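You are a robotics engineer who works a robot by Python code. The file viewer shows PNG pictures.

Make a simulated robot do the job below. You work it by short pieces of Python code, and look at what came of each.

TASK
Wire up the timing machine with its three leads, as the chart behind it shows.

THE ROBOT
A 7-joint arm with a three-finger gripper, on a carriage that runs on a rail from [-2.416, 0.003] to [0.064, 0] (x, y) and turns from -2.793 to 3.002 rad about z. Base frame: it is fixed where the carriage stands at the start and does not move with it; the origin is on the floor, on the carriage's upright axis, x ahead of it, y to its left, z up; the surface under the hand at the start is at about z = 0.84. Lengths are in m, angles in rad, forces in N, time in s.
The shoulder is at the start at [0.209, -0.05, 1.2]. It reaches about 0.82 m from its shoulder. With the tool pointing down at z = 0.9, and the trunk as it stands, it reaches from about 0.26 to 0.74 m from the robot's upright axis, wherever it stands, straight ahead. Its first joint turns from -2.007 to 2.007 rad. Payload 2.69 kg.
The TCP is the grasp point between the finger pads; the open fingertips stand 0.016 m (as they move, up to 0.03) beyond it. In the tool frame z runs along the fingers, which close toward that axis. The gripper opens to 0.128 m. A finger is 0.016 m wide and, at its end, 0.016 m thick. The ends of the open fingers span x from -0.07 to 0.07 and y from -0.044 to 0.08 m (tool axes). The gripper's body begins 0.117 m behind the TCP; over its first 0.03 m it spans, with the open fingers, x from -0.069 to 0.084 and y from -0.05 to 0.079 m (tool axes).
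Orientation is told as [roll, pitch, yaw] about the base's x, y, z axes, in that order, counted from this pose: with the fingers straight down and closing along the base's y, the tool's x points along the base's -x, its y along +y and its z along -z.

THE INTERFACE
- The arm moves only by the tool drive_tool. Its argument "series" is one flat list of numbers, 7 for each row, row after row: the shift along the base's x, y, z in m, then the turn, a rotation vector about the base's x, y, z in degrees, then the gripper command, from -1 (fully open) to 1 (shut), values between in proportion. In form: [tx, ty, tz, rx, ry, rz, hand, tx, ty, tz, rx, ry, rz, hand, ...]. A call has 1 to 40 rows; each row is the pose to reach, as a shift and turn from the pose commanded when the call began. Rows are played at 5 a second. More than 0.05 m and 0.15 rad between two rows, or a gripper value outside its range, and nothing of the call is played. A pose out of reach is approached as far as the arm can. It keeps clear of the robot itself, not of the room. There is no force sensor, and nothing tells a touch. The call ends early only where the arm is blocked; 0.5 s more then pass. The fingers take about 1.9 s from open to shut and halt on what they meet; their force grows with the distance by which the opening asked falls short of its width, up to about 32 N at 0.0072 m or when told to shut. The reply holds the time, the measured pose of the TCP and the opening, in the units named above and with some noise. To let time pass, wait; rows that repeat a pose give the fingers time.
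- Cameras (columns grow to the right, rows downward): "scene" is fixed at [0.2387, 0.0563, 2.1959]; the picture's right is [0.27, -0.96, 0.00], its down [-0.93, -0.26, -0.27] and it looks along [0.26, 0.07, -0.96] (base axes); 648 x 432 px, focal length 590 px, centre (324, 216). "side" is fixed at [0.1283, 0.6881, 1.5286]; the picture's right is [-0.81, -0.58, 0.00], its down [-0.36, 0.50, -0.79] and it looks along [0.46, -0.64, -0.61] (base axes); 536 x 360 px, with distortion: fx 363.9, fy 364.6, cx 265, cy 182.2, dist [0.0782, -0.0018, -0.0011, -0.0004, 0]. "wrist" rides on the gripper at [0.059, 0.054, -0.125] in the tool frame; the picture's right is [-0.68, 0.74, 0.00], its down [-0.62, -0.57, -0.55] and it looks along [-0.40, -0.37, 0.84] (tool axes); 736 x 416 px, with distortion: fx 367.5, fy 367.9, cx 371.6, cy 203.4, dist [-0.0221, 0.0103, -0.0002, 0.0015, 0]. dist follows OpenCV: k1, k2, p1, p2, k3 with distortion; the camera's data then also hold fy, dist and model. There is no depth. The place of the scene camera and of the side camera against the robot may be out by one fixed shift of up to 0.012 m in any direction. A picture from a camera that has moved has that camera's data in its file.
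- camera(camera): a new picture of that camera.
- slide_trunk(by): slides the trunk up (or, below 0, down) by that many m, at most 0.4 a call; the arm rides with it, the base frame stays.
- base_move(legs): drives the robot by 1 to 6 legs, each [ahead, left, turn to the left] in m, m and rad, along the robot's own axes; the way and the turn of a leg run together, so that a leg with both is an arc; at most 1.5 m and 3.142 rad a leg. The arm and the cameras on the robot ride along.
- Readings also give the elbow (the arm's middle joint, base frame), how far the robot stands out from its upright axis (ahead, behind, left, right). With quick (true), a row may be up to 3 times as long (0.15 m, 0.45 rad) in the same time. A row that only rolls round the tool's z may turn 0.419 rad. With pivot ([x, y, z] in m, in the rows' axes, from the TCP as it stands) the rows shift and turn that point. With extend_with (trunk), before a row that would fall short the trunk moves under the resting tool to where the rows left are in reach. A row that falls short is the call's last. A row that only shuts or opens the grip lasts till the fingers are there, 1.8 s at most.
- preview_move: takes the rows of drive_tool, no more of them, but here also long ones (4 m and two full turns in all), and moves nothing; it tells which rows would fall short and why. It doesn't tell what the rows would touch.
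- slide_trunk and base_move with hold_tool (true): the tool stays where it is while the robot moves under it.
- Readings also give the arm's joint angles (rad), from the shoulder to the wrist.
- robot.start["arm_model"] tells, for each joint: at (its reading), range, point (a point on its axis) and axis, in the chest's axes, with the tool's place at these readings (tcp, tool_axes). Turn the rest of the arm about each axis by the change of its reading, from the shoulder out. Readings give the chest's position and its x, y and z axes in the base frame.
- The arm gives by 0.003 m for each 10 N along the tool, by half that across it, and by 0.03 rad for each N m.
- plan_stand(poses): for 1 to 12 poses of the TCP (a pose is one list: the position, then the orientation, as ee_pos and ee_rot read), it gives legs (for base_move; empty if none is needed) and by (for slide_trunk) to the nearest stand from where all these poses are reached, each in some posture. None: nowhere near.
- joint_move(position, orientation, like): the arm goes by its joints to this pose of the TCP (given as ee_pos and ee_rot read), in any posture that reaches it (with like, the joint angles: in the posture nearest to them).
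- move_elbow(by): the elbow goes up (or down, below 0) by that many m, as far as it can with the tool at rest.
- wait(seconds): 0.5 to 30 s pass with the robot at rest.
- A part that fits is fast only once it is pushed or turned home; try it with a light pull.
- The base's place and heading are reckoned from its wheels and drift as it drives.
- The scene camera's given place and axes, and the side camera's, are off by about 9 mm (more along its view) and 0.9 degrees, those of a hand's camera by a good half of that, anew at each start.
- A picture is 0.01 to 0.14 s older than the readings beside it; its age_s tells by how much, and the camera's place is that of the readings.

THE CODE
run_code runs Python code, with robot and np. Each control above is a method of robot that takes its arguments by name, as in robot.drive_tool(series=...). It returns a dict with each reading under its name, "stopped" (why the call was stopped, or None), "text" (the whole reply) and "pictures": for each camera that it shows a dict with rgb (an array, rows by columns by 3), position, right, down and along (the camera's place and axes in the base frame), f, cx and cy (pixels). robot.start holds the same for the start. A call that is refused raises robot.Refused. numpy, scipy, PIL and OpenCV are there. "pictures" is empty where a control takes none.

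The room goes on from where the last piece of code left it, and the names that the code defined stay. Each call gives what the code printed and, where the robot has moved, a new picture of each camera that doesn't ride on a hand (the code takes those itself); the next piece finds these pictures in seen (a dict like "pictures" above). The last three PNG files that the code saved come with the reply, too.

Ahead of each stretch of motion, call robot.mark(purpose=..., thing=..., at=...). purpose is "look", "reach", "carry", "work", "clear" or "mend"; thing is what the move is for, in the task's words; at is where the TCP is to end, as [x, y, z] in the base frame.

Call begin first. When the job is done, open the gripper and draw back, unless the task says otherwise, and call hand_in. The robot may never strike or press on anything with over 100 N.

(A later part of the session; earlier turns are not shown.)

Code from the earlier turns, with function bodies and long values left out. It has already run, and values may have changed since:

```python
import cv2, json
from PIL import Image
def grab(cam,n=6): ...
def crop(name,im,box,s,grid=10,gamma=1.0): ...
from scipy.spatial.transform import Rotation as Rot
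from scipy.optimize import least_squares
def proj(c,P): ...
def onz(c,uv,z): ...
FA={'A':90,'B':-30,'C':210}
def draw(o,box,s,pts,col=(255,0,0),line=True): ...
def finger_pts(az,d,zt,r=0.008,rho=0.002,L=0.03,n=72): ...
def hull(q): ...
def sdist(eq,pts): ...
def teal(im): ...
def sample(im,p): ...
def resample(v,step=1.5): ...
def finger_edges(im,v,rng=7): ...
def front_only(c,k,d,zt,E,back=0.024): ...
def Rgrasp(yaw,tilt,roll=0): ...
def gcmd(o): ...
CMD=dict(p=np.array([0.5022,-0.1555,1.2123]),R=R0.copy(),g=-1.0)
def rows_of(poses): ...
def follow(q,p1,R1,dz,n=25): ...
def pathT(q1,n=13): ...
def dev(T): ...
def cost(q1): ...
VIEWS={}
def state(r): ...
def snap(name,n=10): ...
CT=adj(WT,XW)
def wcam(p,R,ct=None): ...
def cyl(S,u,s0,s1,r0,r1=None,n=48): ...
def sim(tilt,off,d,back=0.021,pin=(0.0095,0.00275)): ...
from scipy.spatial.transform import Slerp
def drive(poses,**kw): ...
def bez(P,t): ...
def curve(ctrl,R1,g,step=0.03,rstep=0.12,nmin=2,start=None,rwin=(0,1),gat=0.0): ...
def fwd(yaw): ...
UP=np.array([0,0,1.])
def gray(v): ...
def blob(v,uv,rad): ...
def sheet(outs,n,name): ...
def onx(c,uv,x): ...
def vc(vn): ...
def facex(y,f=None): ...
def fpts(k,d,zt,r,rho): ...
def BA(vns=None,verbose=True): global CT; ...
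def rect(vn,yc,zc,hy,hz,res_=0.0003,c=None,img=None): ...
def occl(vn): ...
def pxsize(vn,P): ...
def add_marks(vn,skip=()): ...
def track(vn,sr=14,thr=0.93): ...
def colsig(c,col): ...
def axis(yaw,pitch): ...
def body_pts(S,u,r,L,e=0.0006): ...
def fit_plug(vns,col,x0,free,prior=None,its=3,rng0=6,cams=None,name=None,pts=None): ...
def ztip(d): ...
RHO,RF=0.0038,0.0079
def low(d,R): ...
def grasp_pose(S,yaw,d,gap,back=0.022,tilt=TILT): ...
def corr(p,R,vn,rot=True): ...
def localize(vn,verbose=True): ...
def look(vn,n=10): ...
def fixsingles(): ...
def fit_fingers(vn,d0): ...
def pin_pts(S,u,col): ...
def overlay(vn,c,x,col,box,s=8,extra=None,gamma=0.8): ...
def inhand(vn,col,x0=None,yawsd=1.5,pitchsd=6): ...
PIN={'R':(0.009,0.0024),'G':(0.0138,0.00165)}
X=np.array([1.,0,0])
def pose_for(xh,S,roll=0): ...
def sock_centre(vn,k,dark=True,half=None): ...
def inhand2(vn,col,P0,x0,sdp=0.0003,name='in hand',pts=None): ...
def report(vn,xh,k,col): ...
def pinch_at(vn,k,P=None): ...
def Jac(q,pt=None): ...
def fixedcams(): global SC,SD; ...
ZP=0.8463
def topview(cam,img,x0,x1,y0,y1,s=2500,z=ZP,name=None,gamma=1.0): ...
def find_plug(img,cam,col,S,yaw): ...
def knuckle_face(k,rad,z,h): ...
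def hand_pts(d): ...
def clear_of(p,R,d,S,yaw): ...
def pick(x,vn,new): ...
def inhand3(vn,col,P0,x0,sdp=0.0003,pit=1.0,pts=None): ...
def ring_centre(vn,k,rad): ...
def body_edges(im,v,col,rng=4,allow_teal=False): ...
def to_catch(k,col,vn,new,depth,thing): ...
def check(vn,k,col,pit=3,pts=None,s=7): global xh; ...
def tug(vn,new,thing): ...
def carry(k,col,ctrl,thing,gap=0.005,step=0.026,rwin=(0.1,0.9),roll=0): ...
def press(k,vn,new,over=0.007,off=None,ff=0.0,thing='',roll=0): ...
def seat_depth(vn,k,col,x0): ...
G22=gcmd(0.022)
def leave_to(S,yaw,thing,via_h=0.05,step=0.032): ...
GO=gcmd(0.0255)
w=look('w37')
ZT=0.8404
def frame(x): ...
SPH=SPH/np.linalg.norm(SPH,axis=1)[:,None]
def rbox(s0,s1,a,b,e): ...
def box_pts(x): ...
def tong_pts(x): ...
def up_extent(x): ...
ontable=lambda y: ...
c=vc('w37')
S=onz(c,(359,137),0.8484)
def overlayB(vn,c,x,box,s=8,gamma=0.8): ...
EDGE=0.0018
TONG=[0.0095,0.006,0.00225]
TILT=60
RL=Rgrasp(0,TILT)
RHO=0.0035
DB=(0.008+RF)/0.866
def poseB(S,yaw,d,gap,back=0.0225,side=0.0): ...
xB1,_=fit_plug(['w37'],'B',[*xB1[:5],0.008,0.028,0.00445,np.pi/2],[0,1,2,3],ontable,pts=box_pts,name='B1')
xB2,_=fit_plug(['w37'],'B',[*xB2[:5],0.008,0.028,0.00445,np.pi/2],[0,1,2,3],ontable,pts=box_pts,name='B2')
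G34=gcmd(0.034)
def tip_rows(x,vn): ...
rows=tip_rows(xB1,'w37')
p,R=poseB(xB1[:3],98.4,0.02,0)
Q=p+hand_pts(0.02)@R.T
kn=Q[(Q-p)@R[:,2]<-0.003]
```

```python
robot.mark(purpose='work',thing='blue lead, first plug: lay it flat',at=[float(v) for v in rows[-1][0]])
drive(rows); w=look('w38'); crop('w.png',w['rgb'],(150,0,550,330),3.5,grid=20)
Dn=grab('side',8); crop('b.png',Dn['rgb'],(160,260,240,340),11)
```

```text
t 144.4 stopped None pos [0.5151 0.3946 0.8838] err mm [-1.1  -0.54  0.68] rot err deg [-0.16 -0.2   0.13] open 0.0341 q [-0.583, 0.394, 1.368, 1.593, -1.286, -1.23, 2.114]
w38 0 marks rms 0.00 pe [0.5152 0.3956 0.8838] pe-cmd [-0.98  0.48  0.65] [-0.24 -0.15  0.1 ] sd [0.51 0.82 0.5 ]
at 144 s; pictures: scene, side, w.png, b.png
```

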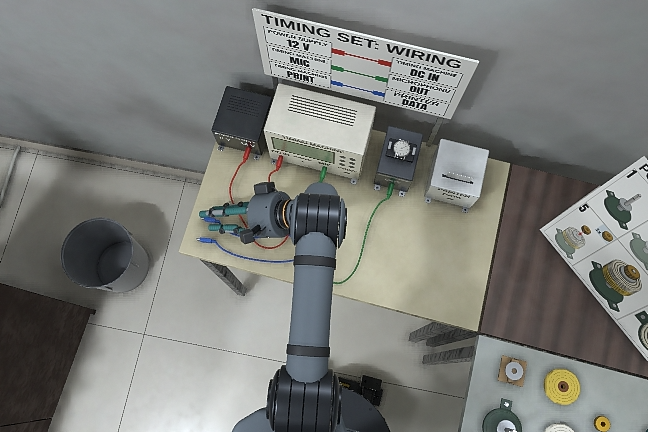

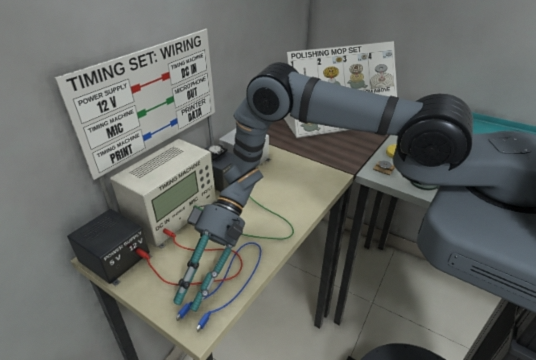

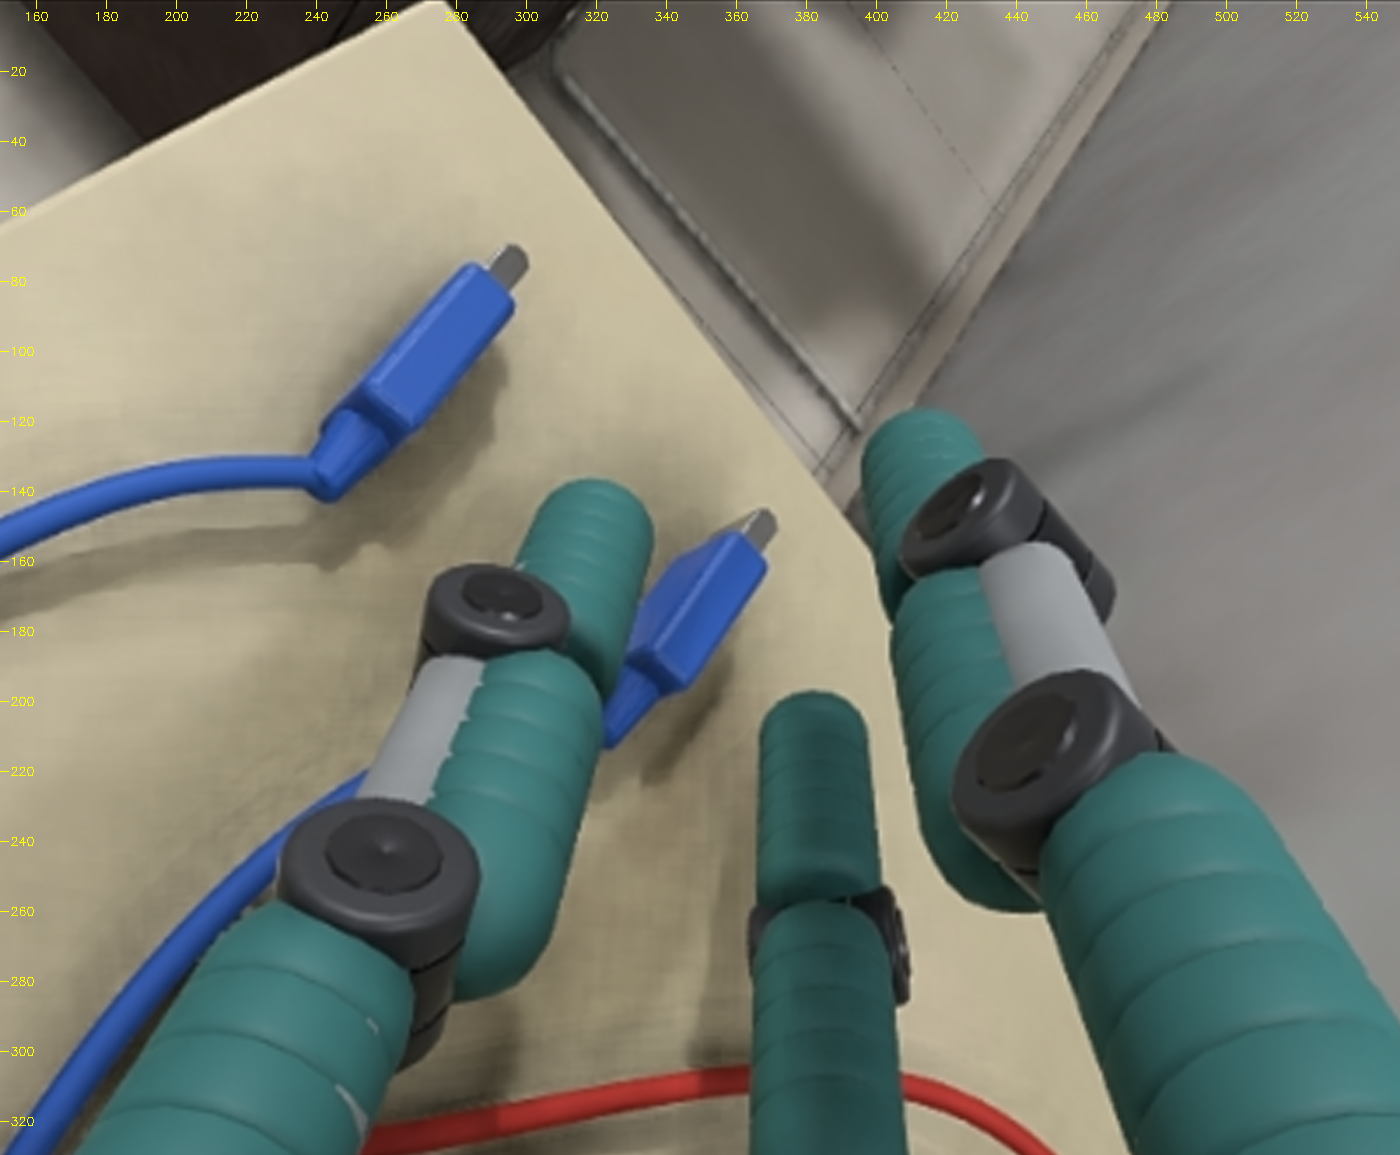

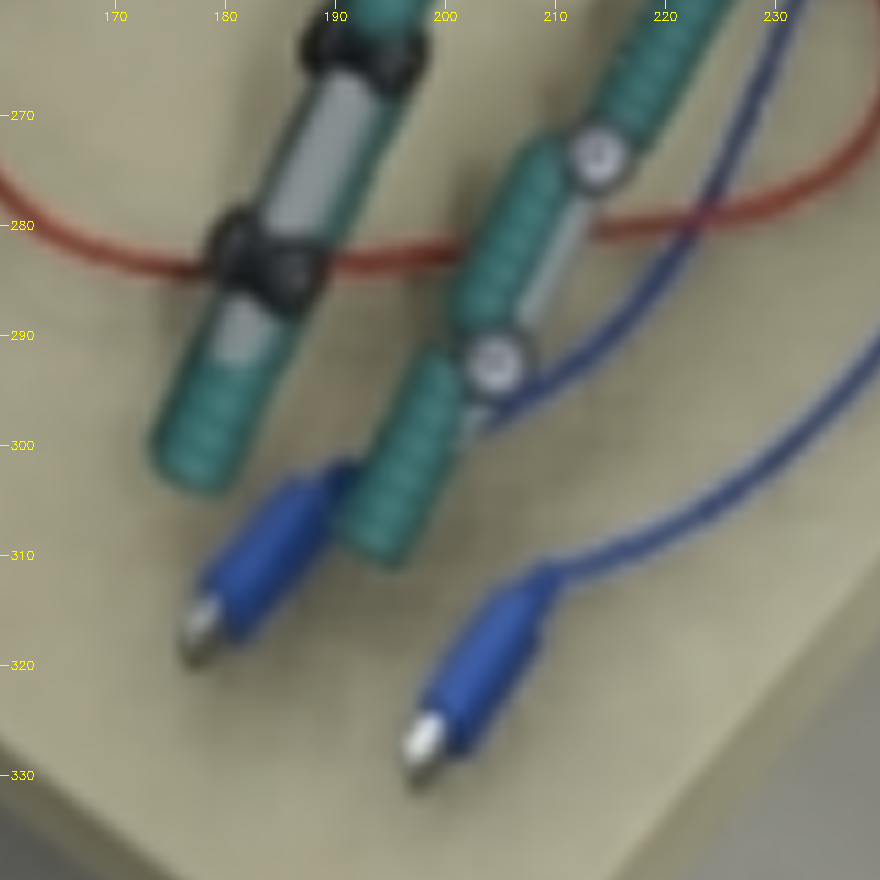

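```python
c=vc('w38'); S=onz(c,(357,163),0.8484)
xB1,o1=fit_plug(['w38'],'B',[*S,*xB1[3:]],[0,1,2,3],ontable,pts=box_pts,name='B1')
xt,_=fit_plug(['w38'],'B',xB1,[0,1,2,3,8],ontable,pts=box_pts,name='B1 roll free')
xB2n,o2=fit_plug(['w38'],'B',xB2,[0,1,2,3],ontable,pts=box_pts,name='B2')
sheet([overlayB('w38',c,xB1,(315,135,390,210)),overlayB('w38',c,xB2n,(232,60,307,135))],2,'a.png')
G20=gcmd(0.020); D20=0.018; HC=D20*0.866
def roll_rows(x,vn,lift=True):
    "right-hand lower finger presses on the standing plug's top and rolls it to the right"
    S=x[:3]; yaw=np.degrees(x[3]); P=lambda r,h:corr(*poseB(S,yaw,D20,h*1e-3,0.017,-(r*1e-3-HC)),vn)
    pa,Rc=P(1.5,19.5)
    if lift:
        p0=CMD['p']; rows=[(p0+UP*0.005,Rc,CMD['g']),(np.r_[p0[:2]*0.8+pa[:2]*0.2,pa[2]+0.001],Rc,CMD['g']),(np.r_[p0[:2]*0.35+pa[:2]*0.65,pa[2]+0.002],Rc,G20),(pa+UP*0.001,Rc,G20)]
    else: rows=curve([pa+0.005*UP,pa],Rc,G20,step=0.008,rstep=0.04)
    return rows+[(P(r,h)[0],Rc,G20) for r,h in((1.5,17),(1.5,14.9),(4.5,14.9),(8.5,15.0),(13,14.7),(17.5,12.7),(21,10.3))]
rows=roll_rows(xB1,'w38'); print(np.round([r_[0] for r_ in rows],4),CMD['p']); print(robot.preview_move(series=rows_of(rows))['text'])
def clear_box(p,R,d,x):
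    Q=(p+hand_pts(d)@R.T-x[:3])@frame(x); D=np.maximum(np.abs(Q-[-x[6]/2,0,0])-[x[6]/2,x[5],x[7]],0); return np.linalg.norm(D,axis=1).min()
off=VIEWS['w38']['pe']-CMD['p']
print([round(1e3*clear_box(p+off,R,0.004+0.004+0.032*(1-g),xB2n),1) for p,R,g in rows]); print([round(1e3*clear_box(p+off,R,0.008+0.032*(1-g),xB1),1) for p,R,g in rows[:7]])
```

```text
B1 S [0.5103 0.4338 0.8484] yaw 93.8 pitch 0.0 dims [   8.     28.      4.45 1570.8 ] rms px 0.24 [95] sd [0.06 0.1  0.05 4.17]
B1 roll free S [0.5103 0.4338 0.8484] yaw 93.7 pitch 0.0 dims [   8.     28.      4.45 1578.2 ] rms px 0.24 [95] sd [0.06 0.1  0.05 4.87 8.46]
B2 S [0.4593 0.4278 0.8484] yaw 98.5 pitch 0.0 dims [   8.     28.      4.45 1570.8 ] rms px 0.27 [129] sd [0.04 0.09 0.05 2.96]
[[0.5162 0.3951 0.8881]
 [0.5129 0.3957 0.888 ]
 [0.5054 0.3971 0.889 ]
 [0.4995 0.3982 0.888 ]
 [0.4995 0.3982 0.8845]
 [0.4995 0.3982 0.8824]
 [0.5025 0.3984 0.8824]
 [0.5065 0.3986 0.8825]
 [0.511  0.3989 0.8822]
 [0.5155 0.3992 0.8802]
 [0.519  0.3994 0.8778]] [0.5162 0.3951 0.8831]
every row is in reach
[np.float64(19.4), np.float64(16.3), np.float64(17.3), np.float64(12.2), np.float64(10.2), np.float64(9.3), np.float64(12.1), np.float64(16.0), np.float64(20.2), np.float64(24.3), np.float64(27.4)]
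[np.float64(9.5), np.float64(10.5), np.float64(5.9), np.float64(4.6), np.float64(1.1), np.float64(0.0), np.float64(0.0)]
at 144 s; pictures: scene, side, a.png
```

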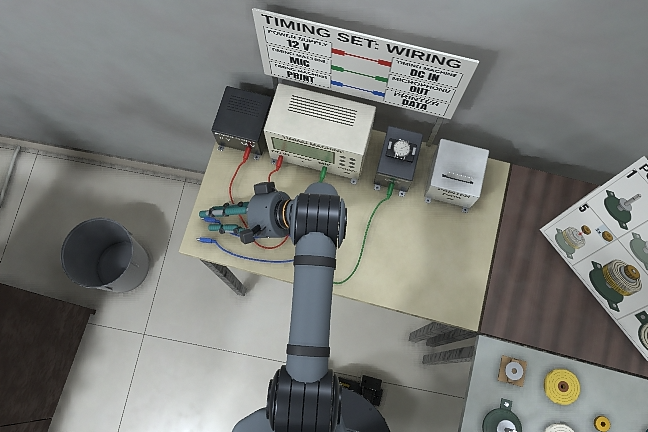

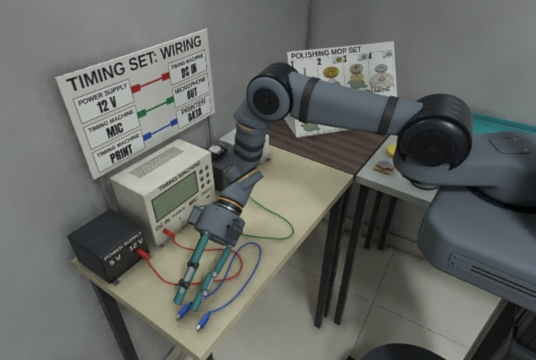

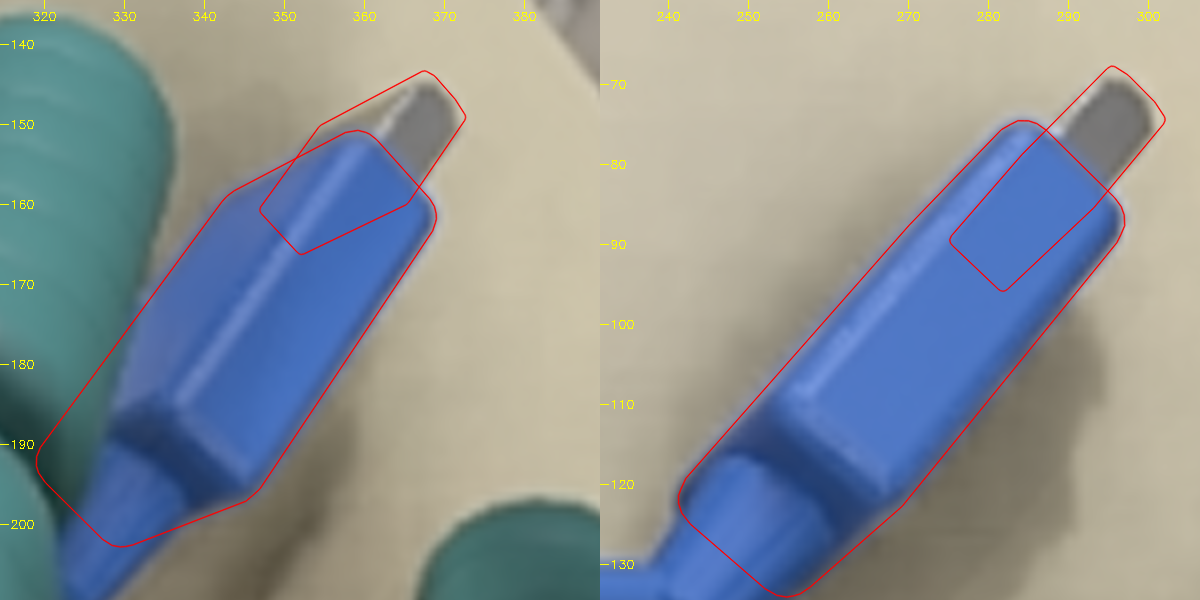

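```python
def roll_rows(x,vn,lift=True):
    S=x[:3]; yaw=np.degrees(x[3]); P=lambda r,h:corr(*poseB(S,yaw,D20,h*1e-3,0.017,-(r*1e-3-HC)),vn)
    pa,Rc=P(1.5,19.5)
    if lift:
        p0=CMD['p']; rows=[(p0+UP*0.005,Rc,CMD['g']),(np.r_[p0[:2]*0.8+pa[:2]*0.2,pa[2]+0.001],Rc,CMD['g']),(np.r_[p0[:2]*0.35+pa[:2]*0.65,pa[2]+0.002],Rc,G20),(pa+UP*0.001,Rc,G20)]
    else: rows=curve([pa+0.005*UP,pa],Rc,G20,step=0.008,rstep=0.04)
    return rows+[(P(r,h)[0],Rc,G20) for r,h in((1.5,17),(1.5,14.9),(5,14.9),(9.5,15.0),(14.5,14.7),(19,12.7),(22.5,10.5))]
rows=roll_rows(xB1,'w38')
robot.mark(purpose='mend',thing='blue lead, first plug: lay it flat',at=[float(v) for v in rows[-1][0]])
drive(rows); w=look('w39'); crop('w.png',w['rgb'],(270,90,470,270),6,grid=10)
Dn=grab('side',8); crop('b.png',Dn['rgb'],(160,270,230,340),11)
```

```text
t 147.1 stopped None pos [0.5204 0.401  0.8785] err mm [-0.07  1.46  0.54] rot err deg [0.02 0.04 0.21] open 0.0205 q [-0.651, 0.478, 1.37, 1.623, -1.211, -1.227, 2.082]
w39 4 marks rms 0.06 pe [0.5202 0.3999 0.8778] pe-cmd [-0.28  0.38 -0.16] [ 0.03 -0.02  0.16] sd [0.46 0.32 0.29]
at 147 s; pictures: scene, side, w.png, b.png
```

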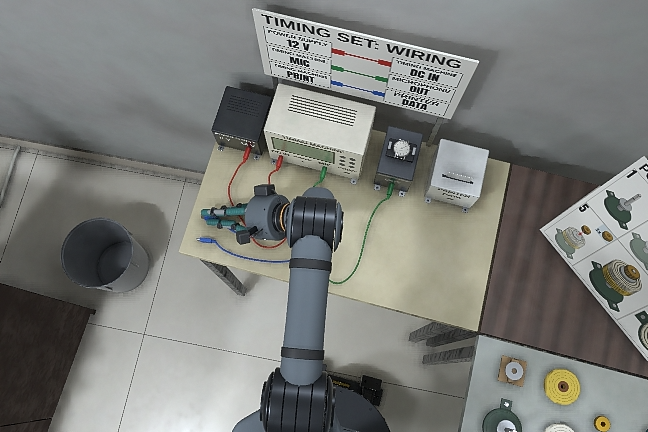

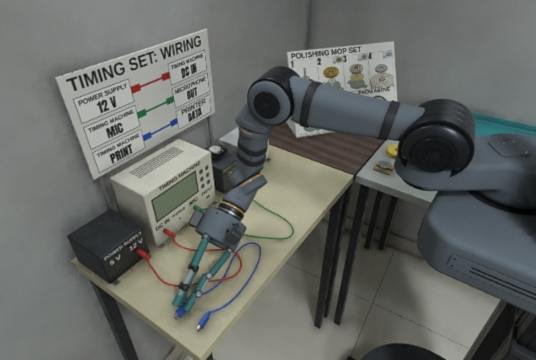

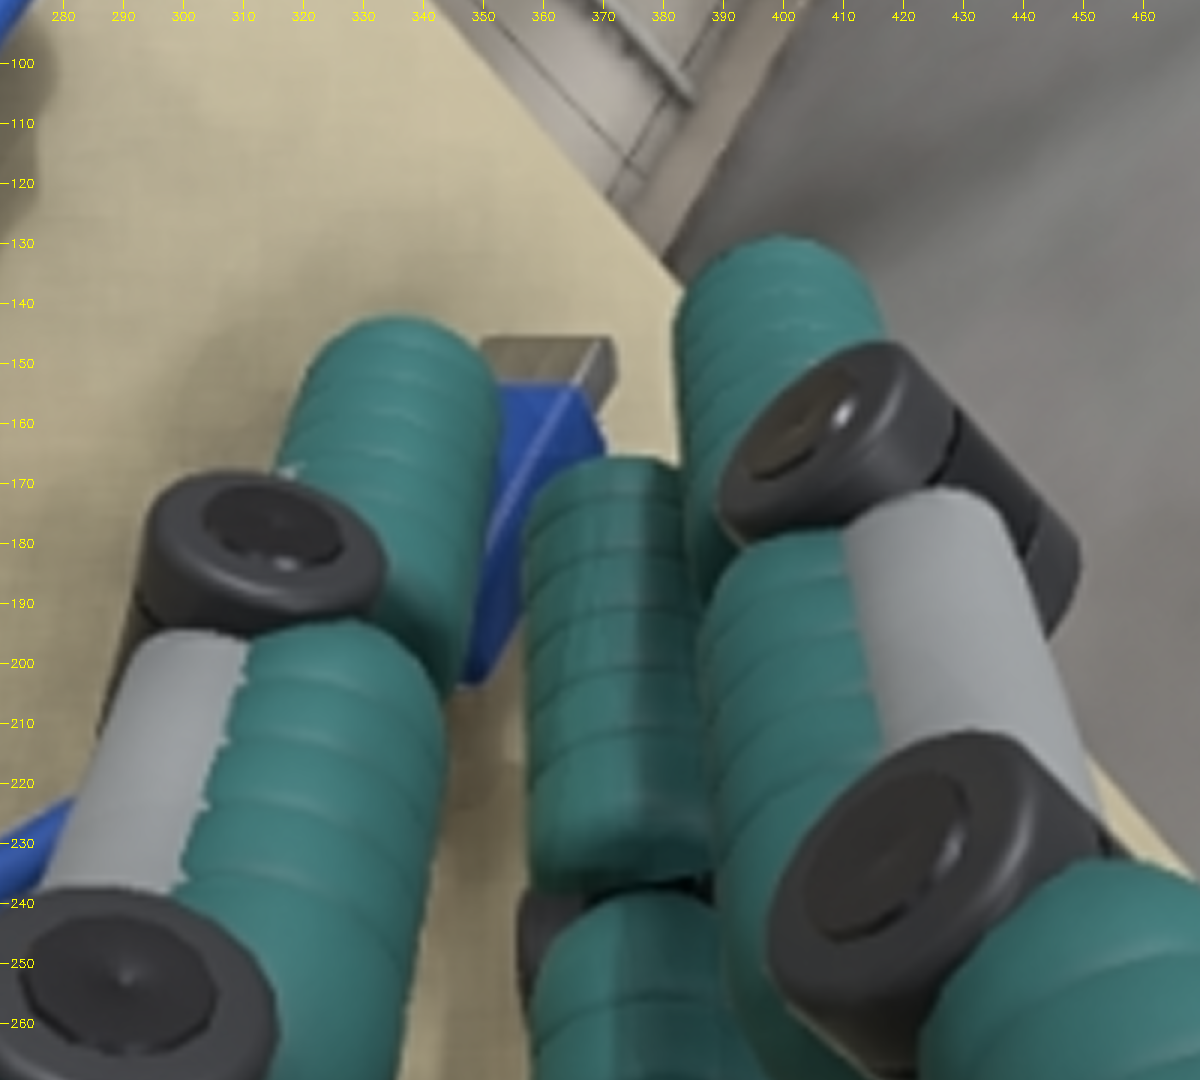

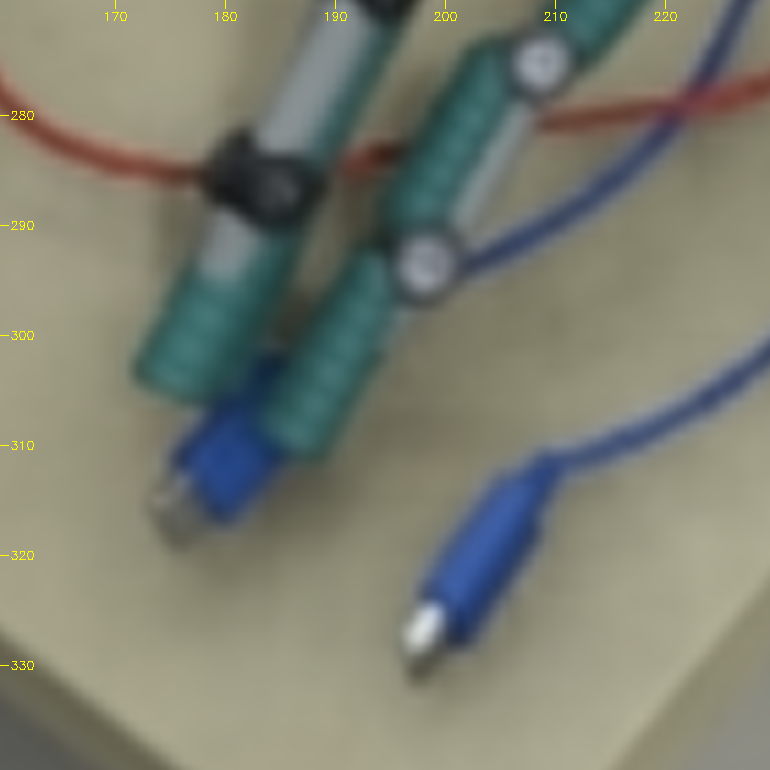

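```python
w=VIEWS['w39']; c=vc('w39')
def finger_pose(vn,k,d0):
    w=VIEWS[vn]; z=np.array([d0,ztip(d0)])
    for it in range(3):
        E=front_only(CT,k,z[0],z[1],finger_edges(w['rgb'],hull(proj(CT,fpts(k,z[0],z[1],RF,RHO)))[0],5),0.016)
        if len(E)<6: print('few edges'); break
        z=least_squares(lambda z:np.r_[sdist(hull(proj(CT,fpts(k,z[0],z[1],RF,RHO)))[1],E),(z[1]-ztip(z[0]))/0.003],z,x_scale=[.001]*2,loss='soft_l1',f_scale=.4).x
    print(k,np.round(z*1e3,1),len(E)); return z
zA=finger_pose('w39','A',0.017); zB=finger_pose('w39','B',0.017); zC=finger_pose('w39','C',0.008)
# plug by its marked corners: top edge's front and rear ends, tongue's corners
def marks(x):
    F=frame(x); a,b,L=x[5],x[7],x[6]; e=0.0006; Lt,at,bt=TONG
    return x[:3]+np.array([[-e,a-e,b-e],[-e,a-e,-b+e],[Lt-0.0005,at-0.0004,bt-0.0004],[Lt-0.0005,-at+0.0004,bt-0.0004],[Lt-0.0005,at-0.0004,-bt+0.0004],[-L+e,a-e,-b+e]])@F.T
# roll 90 deg = standing (local +y up, local +z to the right); rolling to the right raises it towards 180
uv=np.array([[366.3,154],[370.3,164],[370.3,146.2],[349.7,146.2],[372.2,154],[349,203]])
def res(z):
    x=xB1.copy(); x[[0,1,2,3,4,8]]=z; x[7]*=-1; T=TONG[2]; TONG[2]=-T; m=marks(x); TONG[2]=T; x[7]*=-1
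    return np.r_[(proj(c,m)-uv).ravel()/0.7,(x[2]-up_extent(x)-ZT)/0.0002,x[4]/0.03]
s=least_squares(res,[*xB1[:5],np.radians(130)],x_scale=[.001]*3+[.03]*3); print(np.round(s.fun,1)); x39=xB1.copy(); x39[[0,1,2,3,4,8]]=s.x
print(x39[:3],np.degrees(x39[[3,4,8]]))
o=overlayB('w39',c,x39,(320,125,410,215),9)
for k,z in(('A',zA),('B',zB),('C',zC)): v=hull(proj(CT,fpts(k,z[0],z[1],RF,RHO)))[0]; draw(o,(320,125,410,215),9,v,(255,255,0))
Image.fromarray(o).save('a.png')
def section(vn,x,fingers):
    v=VIEWS[vn]; f=fwd(np.degrees(x[3])); r=np.array([f[1],-f[0],0]); o=np.full((500,900,3),255,np.uint8); T=lambda P:np.stack([450+(P-v['pe'])@r*1e4,450-(P[:,2]-ZT)*1e4],1)
    for P,col in [(box_pts(x),(0,0,255))]+[(v['pe']+finger_pts(FA[k],z[0],z[1],RF,RHO,L=0.012)@v['Re'].T,(0,130,130)) for k,z in fingers]: cv2.polylines(o,[hull(T(P))[0].astype(np.int32)],True,col,2)
    cv2.line(o,(0,450),(900,450),(0,0,0)); [cv2.putText(o,str(m),(445+m*10,470),0,0.4,(0,0,0)) for m in range(-40,41,5)]; return o
Image.fromarray(section('w39',x39,(('A',zA),('B',zB),('C',zC)))).save('s.png')
```

```text
A [16.9 29. ] 36
B [16.9 28.5] 39
few edges
C [ 8.  25.9] 0
[-2.  -2.9 -0.1  6.  -0.4 -1.8  2.1 -1.4  0.6 -0.9  0.3  0.9 -0.3 -3.2]
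[0.5153 0.4326 0.8487] [ 89.2773  -5.5238 117.4509]
at 147 s; pictures: a.png, s.png
```

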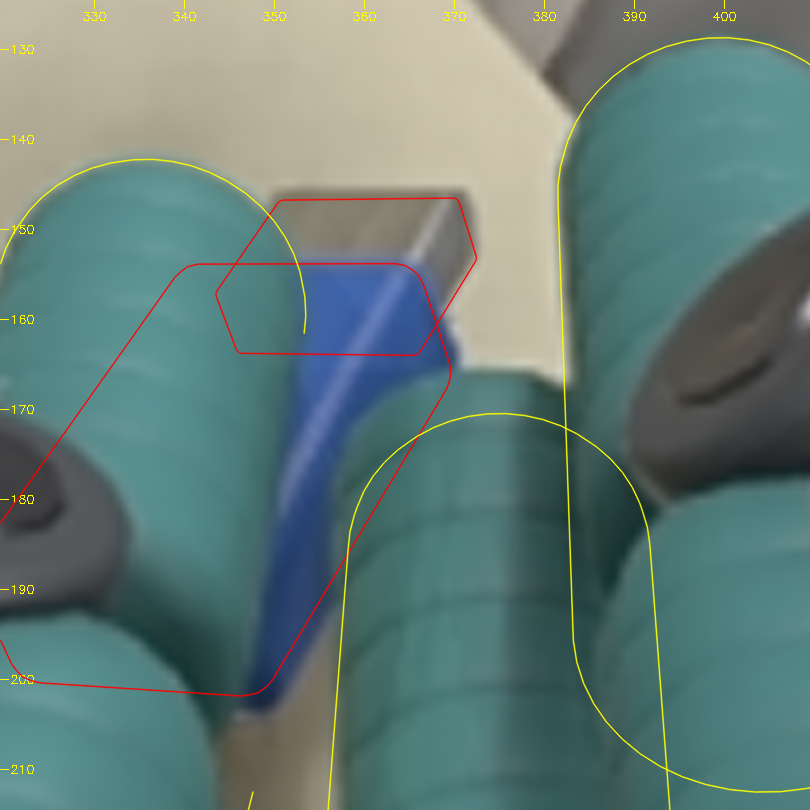

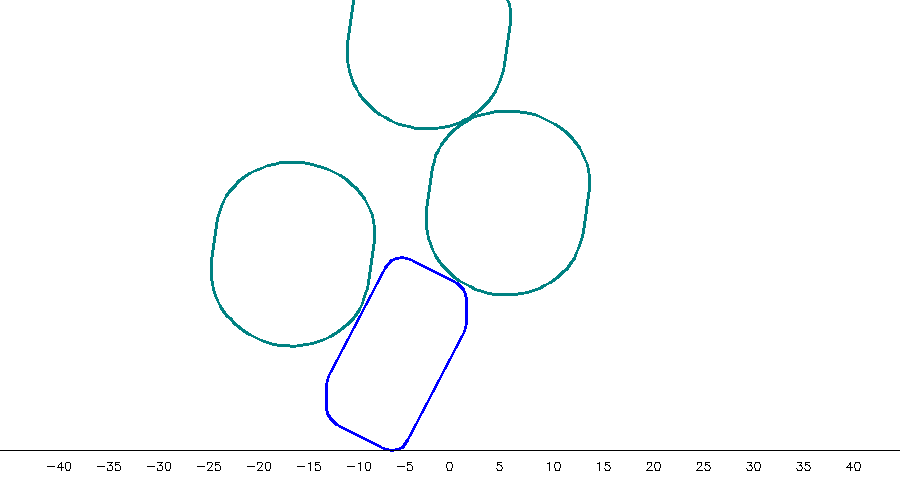

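```python
p0=CMD['p'].copy(); R=CMD['R']; f=fwd(93.8); rr=np.array([f[1],-f[0],0])
rows=[(p0+rr*a*1e-3+UP*b*1e-3,R,G20) for a,b in((2.5,0),(5.5,-0.5),(8.5,-1.2),(10,-1.5))]
drive(rows); w=look('w40'); crop('w.png',w['rgb'],(270,90,470,270),6,grid=10)
Dn=grab('side',8); crop('b.png',Dn['rgb'],(155,270,225,340),11)
```

```text
t 148.3 stopped None pos [0.5305 0.4014 0.8776] err mm [0.05 1.2  1.14] rot err deg [0.13 0.11 0.27] open 0.0198 q [-0.63, 0.452, 1.382, 1.573, -1.232, -1.223, 2.129]
w40 5 marks rms 0.03 pe [0.5305 0.4013 0.8774] pe-cmd [0.08 1.05 0.95] [0.03 0.12 0.21] sd [0.4  0.29 0.25]
at 148 s; pictures: scene, side, w.png, b.png
```

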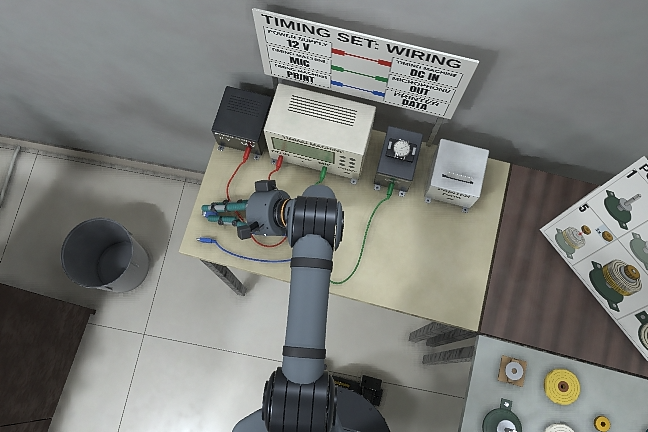

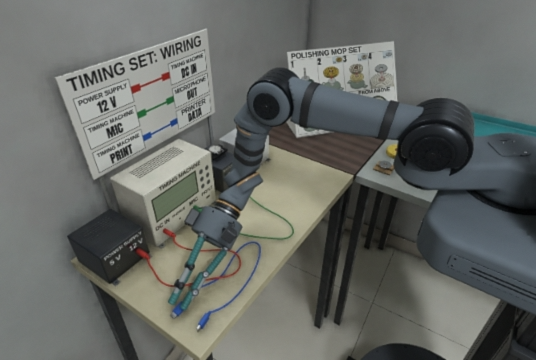

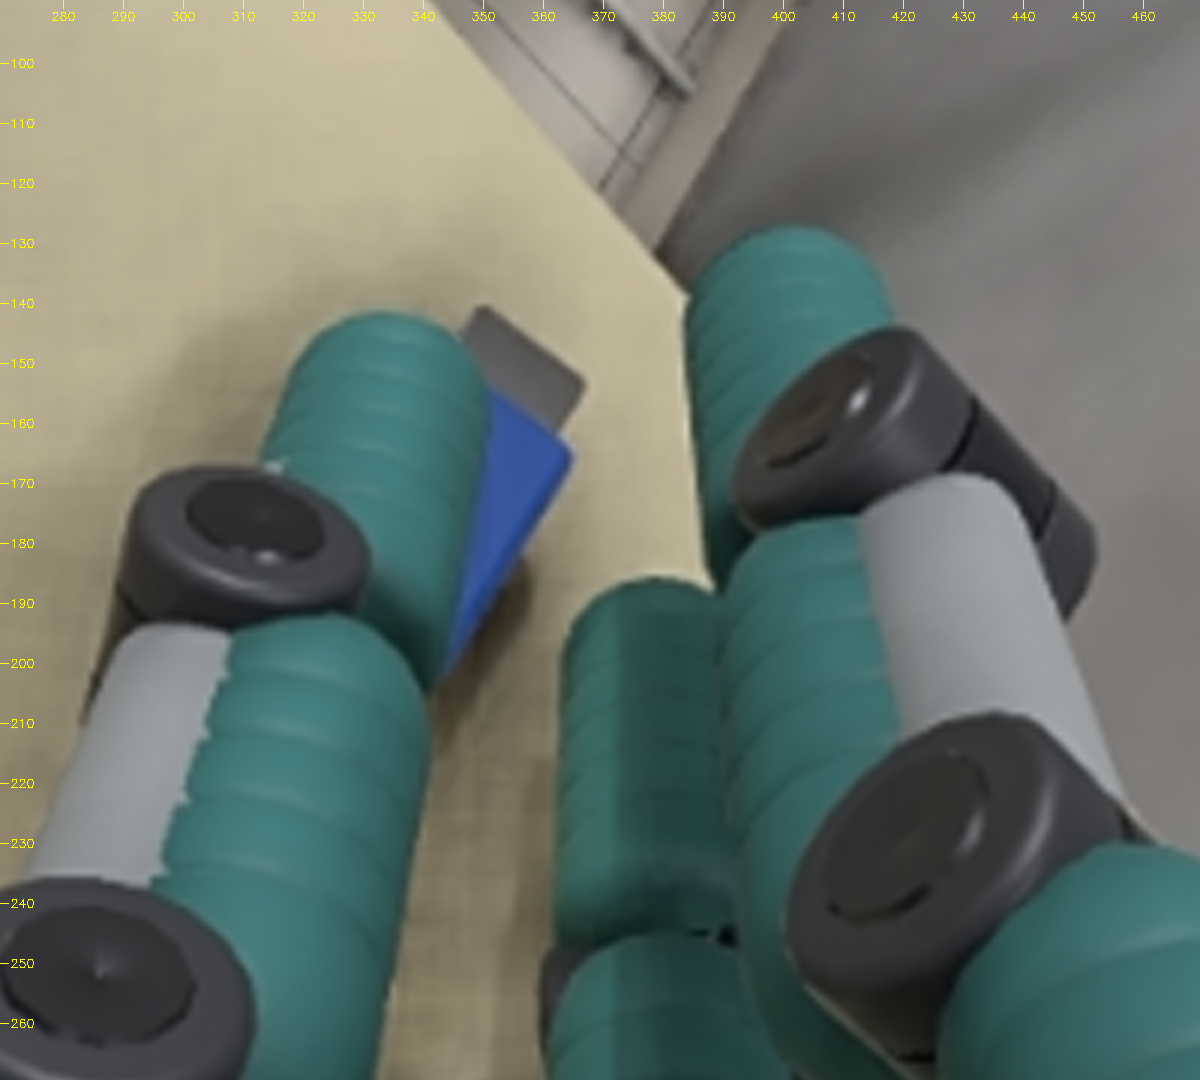

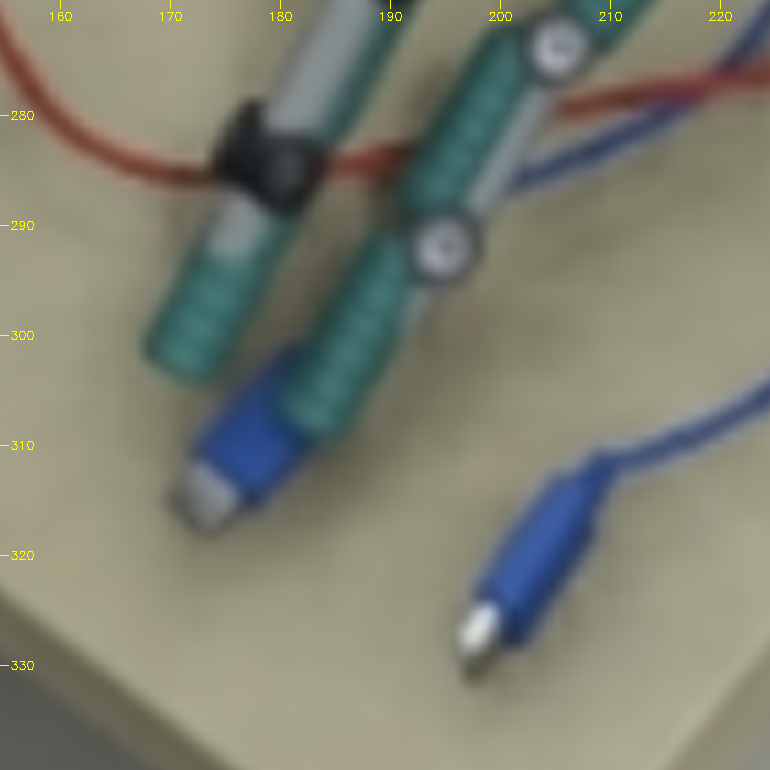

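```python
c=vc('w40')
def tong_edges(im,v,rng=3):
    "outline of the grey tongue against a lighter or darker ground"
    p,n=resample(v,1.0); out=[]; ts=np.arange(-rng-2,rng+2.01,0.1)
    for a,b in zip(p,n):
        cc=sample(im,a+ts[:,None]*b)
        if teal(cc).max()>9 or colsig(cc,'B').max()>0.03: continue
        g=cc.mean(1); lo,hi=g[:12].mean(),g[-12:].mean()
        if abs(hi-lo)<22: continue
        j=np.argmax((g-lo)/(hi-lo)>0.5); out.append(a+ts[j]*b)
    return np.array(out).reshape(-1,2)
def fit_blue(vn,c,x0,free,prior=None,name='B',its=3,rng0=5,tong=True):
    x=np.array(x0,float); free=list(free); im=VIEWS[vn]['rgb']
    for it in range(its):
        e=body_edges(im,hull(proj(c,box_pts(x)))[0],'B',rng0 if it==0 else 3); u=frame(x)[:,0]
        if len(e): e=e[sdist(hull(proj(c,cyl(x[:3],u,-x[6]-0.011,-x[6],0.003,0.0048)))[1],e)>1.0]
        t=tong_edges(im,hull(proj(c,tong_pts(x)))[0],rng0-1 if it==0 else 2) if tong else np.zeros((0,2))
        if len(t): t=t[sdist(hull(proj(c,box_pts(x)))[1],t)>1.5]
        def res(z):
            y=x.copy(); y[free]=z
            return np.concatenate([sdist(hull(proj(c,box_pts(y)))[1],e)/0.5,sdist(hull(proj(c,tong_pts(y)))[1],t)/0.5]+([prior(y)] if prior else []))
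        s=least_squares(res,x[free],x_scale=np.array([.001]*3+[.03]*2+[.001]*3+[.03])[free],loss='soft_l1'); x[free]=s.x
    print(name,'S',x[:3],'yaw %.1f pitch %.1f roll %.1f'%tuple(np.degrees(x[[3,4,8]])),'rms %.2f'%(np.std(s.fun)*.5),len(e),len(t),'sd',np.round(np.sqrt(np.diag(np.linalg.pinv(s.jac.T@s.jac)))*1e3,1)); return x,e,t
# tongue size from the standing twin, seen twice
xB2a,_=fit_plug(['w38'],'B',xB2n,[0,1,2,3],ontable,pts=box_pts,name='B2'); c38=vc('w38'); x38=xB1.copy()
ET=[(c38,x_,tong_edges(VIEWS['w38']['rgb'],hull(proj(c38,tong_pts(x_)))[0],3)) for x_ in(xB2a,x38)]
def f(z):
    TONG[0]=z[0]; TONG[2]=z[1]; return np.concatenate([sdist(hull(proj(c_,tong_pts(x_)))[1],t) for c_,x_,t in ET])
s=least_squares(f,[0.009,0.0021],x_scale=[.001]*2,loss='soft_l1',f_scale=.4); f(s.x); print(TONG,np.std(s.fun),len(s.fun))
S=onz(c,(353,159),0.8455); x0=xB1.copy(); x0[:3]=S; x0[8]=np.radians(172); x0[3]=np.radians(94)
x40,e,t=fit_blue('w40',c,x0,[0,1,2,3,4,8],lambda y:np.r_[ontable(y),y[4]/0.02],its=4)
box=(310,125,400,215); o=overlayB('w40',c,x40,box,8); draw(o,box,8,np.vstack([e,t])[::2],(255,255,0),False); Image.fromarray(o).save('a.png')
zs=[(k,finger_pose('w40',k,0.018)) for k in FA]; Image.fromarray(section('w40',x40,zs)).save('s.png')
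```

```text
B2 S [0.4593 0.4278 0.8484] yaw 98.5 pitch 0.0 dims [   8.     28.      4.45 1570.8 ] rms px 0.27 [129] sd [0.04 0.09 0.05 2.97]
[np.float64(0.008895484435403661), 0.006, np.float64(0.001877067410190605)] 0.7409110161251946 54
B S [0.524  0.434  0.8463] yaw 92.9 pitch 0.6 roll 167.9 rms 0.15 57 37 sd [ 0.1  0.3  0.3  5.1  8.7 21.9]
A [17.9 29.1] 34
B [18.  28.6] 39
C [17.8 28.4] 30
at 148 s; pictures: a.png, s.png
```

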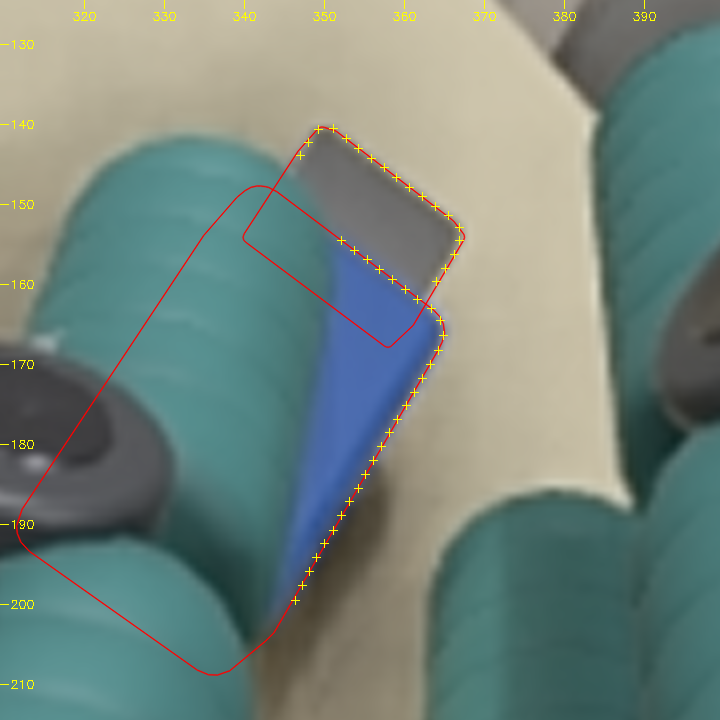

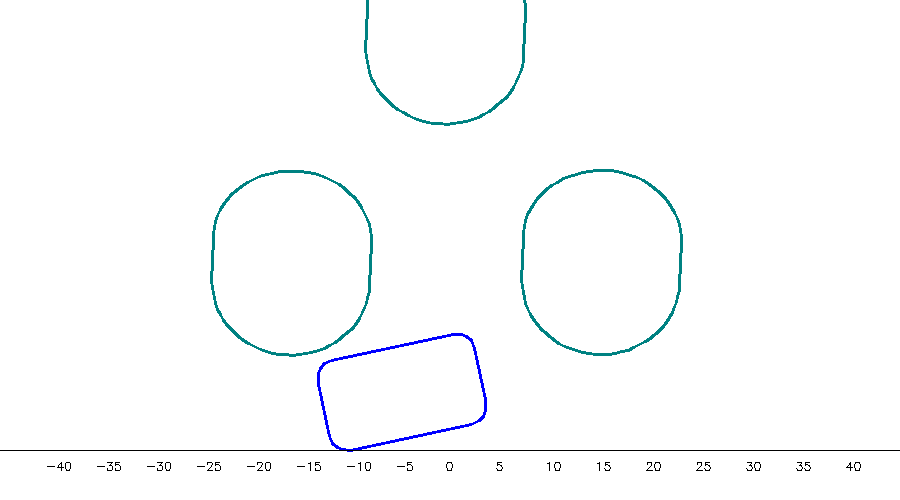

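```python
G24=gcmd(0.0238); d=0.0199; yaw=np.degrees(x40[3]); Sc=x40[:3]
P=lambda gap,back,side:corr(*poseB(Sc,yaw,d,gap*1e-3,back*1e-3,side*1e-3),'w40')
v=VIEWS['w40']; Rh=v['Re']@RL.T; print('plug in hand now',Rh.T@(Sc-v['pe']))
Rc=P(0,22.5,0)[1]
rows=[(P(g_,b_,s_)[0],Rc,G24) for g_,b_,s_ in((8.6,18,-3.6),(6.3,20,-1.6),(3.5,21.5,-0.3),(1.5,22.3,0),(0.2,22.5,0))]
print(np.round([r_[0]-CMD['p'] for r_ in rows],4))
robot.mark(purpose='reach',thing='blue lead, first plug',at=[float(a) for a in rows[-1][0]])
drive(rows); w=look('w41'); crop('w.png',w['rgb'],(290,100,450,240),7,grid=10)
```

```text
plug in hand now [ 0.0329  0.0041 -0.0313]
[[-0.0011 -0.0024  0.0003]
 [-0.003  -0.0045 -0.002 ]
 [-0.0042 -0.006  -0.0048]
 [-0.0045 -0.0068 -0.0068]
 [-0.0045 -0.007  -0.0081]]
t 149.5 stopped None pos [0.5264 0.3936 0.8684] err mm [0.4  0.44 0.04] rot err deg [0.2  0.07 0.13] open 0.0241 q [-0.637, 0.476, 1.396, 1.604, -1.204, -1.222, 2.07]
w41 7 marks rms 0.06 pe [0.5266 0.3932 0.8691] pe-cmd [0.63 0.06 0.75] [ 0.19 -0.05  0.06] sd [0.4  0.31 0.26]
at 149 s; pictures: scene, side, w.png
```

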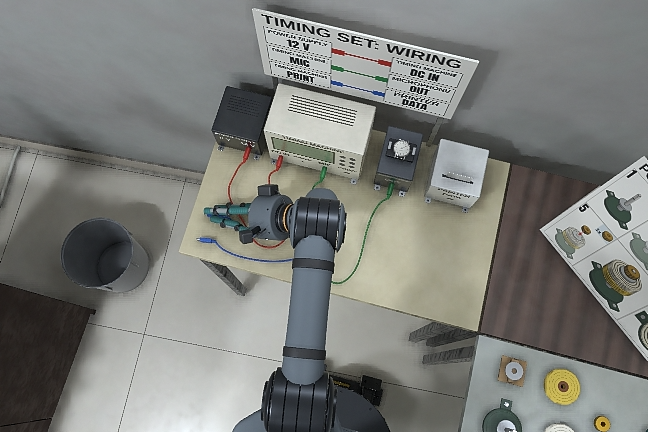

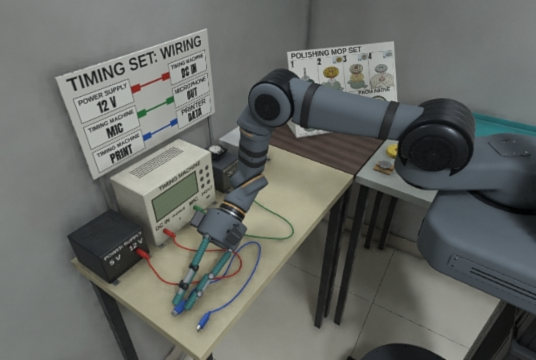

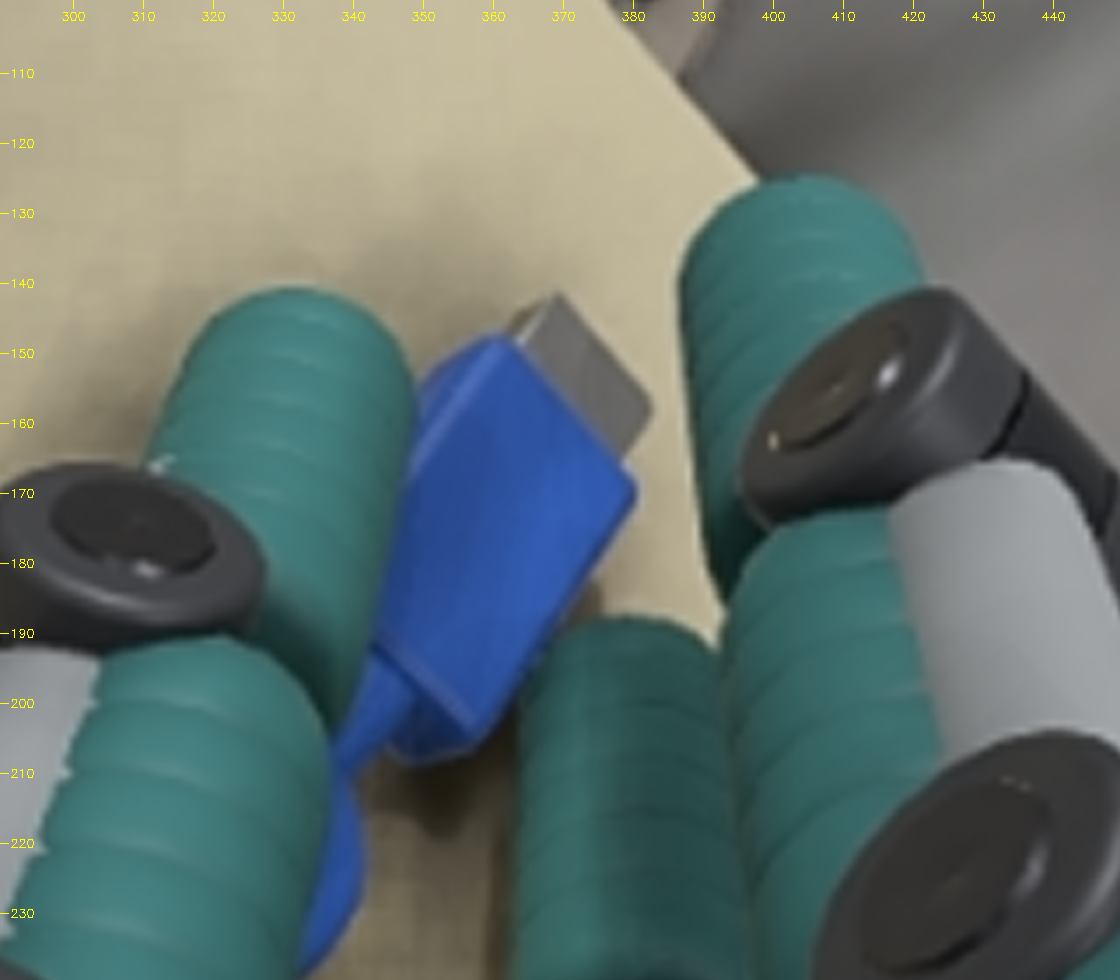

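```python
c=vc('w41'); x0=x40.copy(); x0[8]=np.pi; x0[:3]=onz(c,(366,160),0.8449)
x41,e,t=fit_blue('w41',c,x0,[0,1,2,3,4,8],lambda y:np.r_[ontable(y),y[4]/0.03],its=4)
v=VIEWS['w41']; Rh=v['Re']@RL.T; print('in hand',Rh.T@(x41[:3]-v['pe']),np.degrees(x41[3])-np.degrees(np.arctan2(Rh[1,0],Rh[0,0])))
xf,_=fit_plug(['w41'],'B',x41,[0,1,2,3,5,6,7],ontable,pts=box_pts,name='dims')
box=(320,130,400,220); o=overlayB('w41',c,x41,box,8); draw(o,box,8,np.vstack([e,t])[::2],(255,255,0),False); Image.fromarray(o).save('a.png')
zs=[(k,finger_pose('w41',k,0.02)) for k in FA]; Image.fromarray(section('w41',x41,zs)).save('s.png')
```

```text
B S [0.5263 0.427  0.8452] yaw 88.2 pitch 0.7 roll 180.4 rms 0.52 82 35 sd [ 0.1  0.2  0.2  3.8  6.1 14.9]
in hand [ 0.0337 -0.0012 -0.024 ] -4.630796384869328
dims S [0.5264 0.4277 0.8447] yaw 88.2 pitch 0.7 dims [   8.43   27.81    3.98 3149.04] rms px 0.12 [84] sd [0.15 0.31 0.18 5.77 0.07 0.24 0.17]
A [19.7 28.7] 39
B [19.  28.9] 38
C [19.  28.8] 12
at 149 s; pictures: a.png, s.png
```

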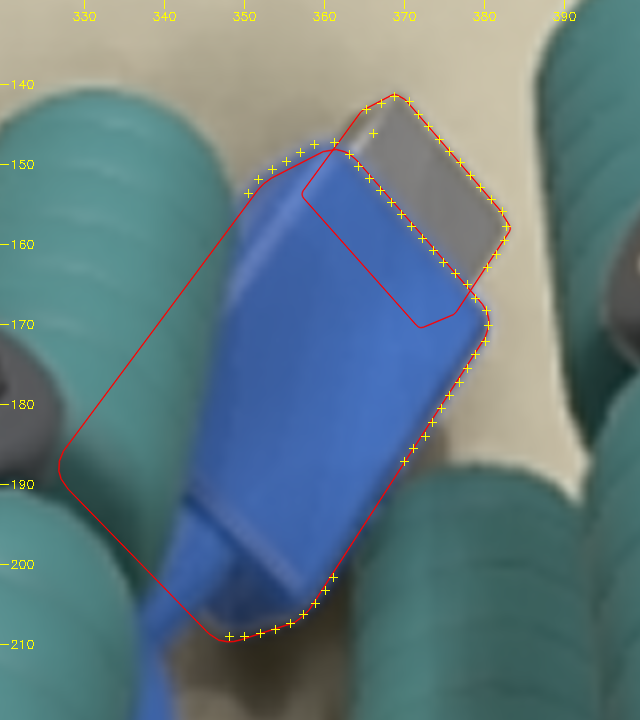

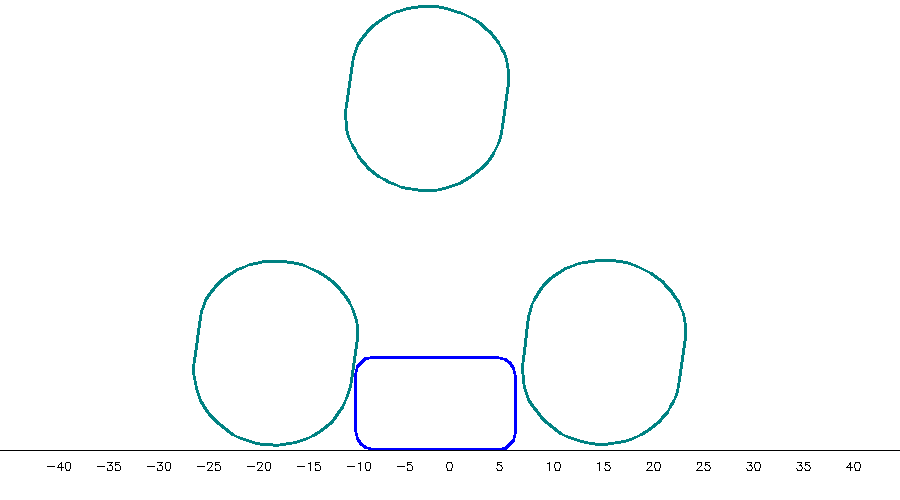

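```python
x41[5],x41[7]=0.0084,0.0042; DB=(0.0084+RF)/0.866
x41,e,t=fit_blue('w41',c,x41,[0,1,2,3,4,8],lambda y:np.r_[ontable(y),y[4]/0.03],its=2)
yaw=np.degrees(x41[3]); Sc=x41[:3]; P=lambda gap,back,side:corr(*poseB(Sc,yaw,d,gap*1e-3,back*1e-3,side*1e-3),'w41')
Rc=P(0,22.5,0)[1]; R0_=CMD['R']; Rm=Slerp([0,1],Rot.from_matrix([R0_,Rc]))(0.6).as_matrix()
rows=[(P(1.3,16.8,0)[0]*0.6+CMD['p']*0.4+UP*0.0003,Rm,G24),(P(1.3,18.5,0)[0],Rc,G24),(P(1.2,21,0)[0],Rc,G24),(P(0.6,22.7,0)[0],Rc,G24)]
print(np.round([r_[0]-CMD['p'] for r_ in rows],4))
```

```text
B S [0.5264 0.4276 0.8447] yaw 87.5 pitch -0.0 roll 179.4 rms 0.38 84 37 sd [ 0.1  0.1  0.1  4.   6.5 13.9]
[[-0.001   0.0002  0.0011]
 [-0.0017 -0.0013  0.0013]
 [-0.0019 -0.0038  0.0012]
 [-0.0019 -0.0055  0.0006]]
at 149 s; pictures: none, as the robot has not moved
```

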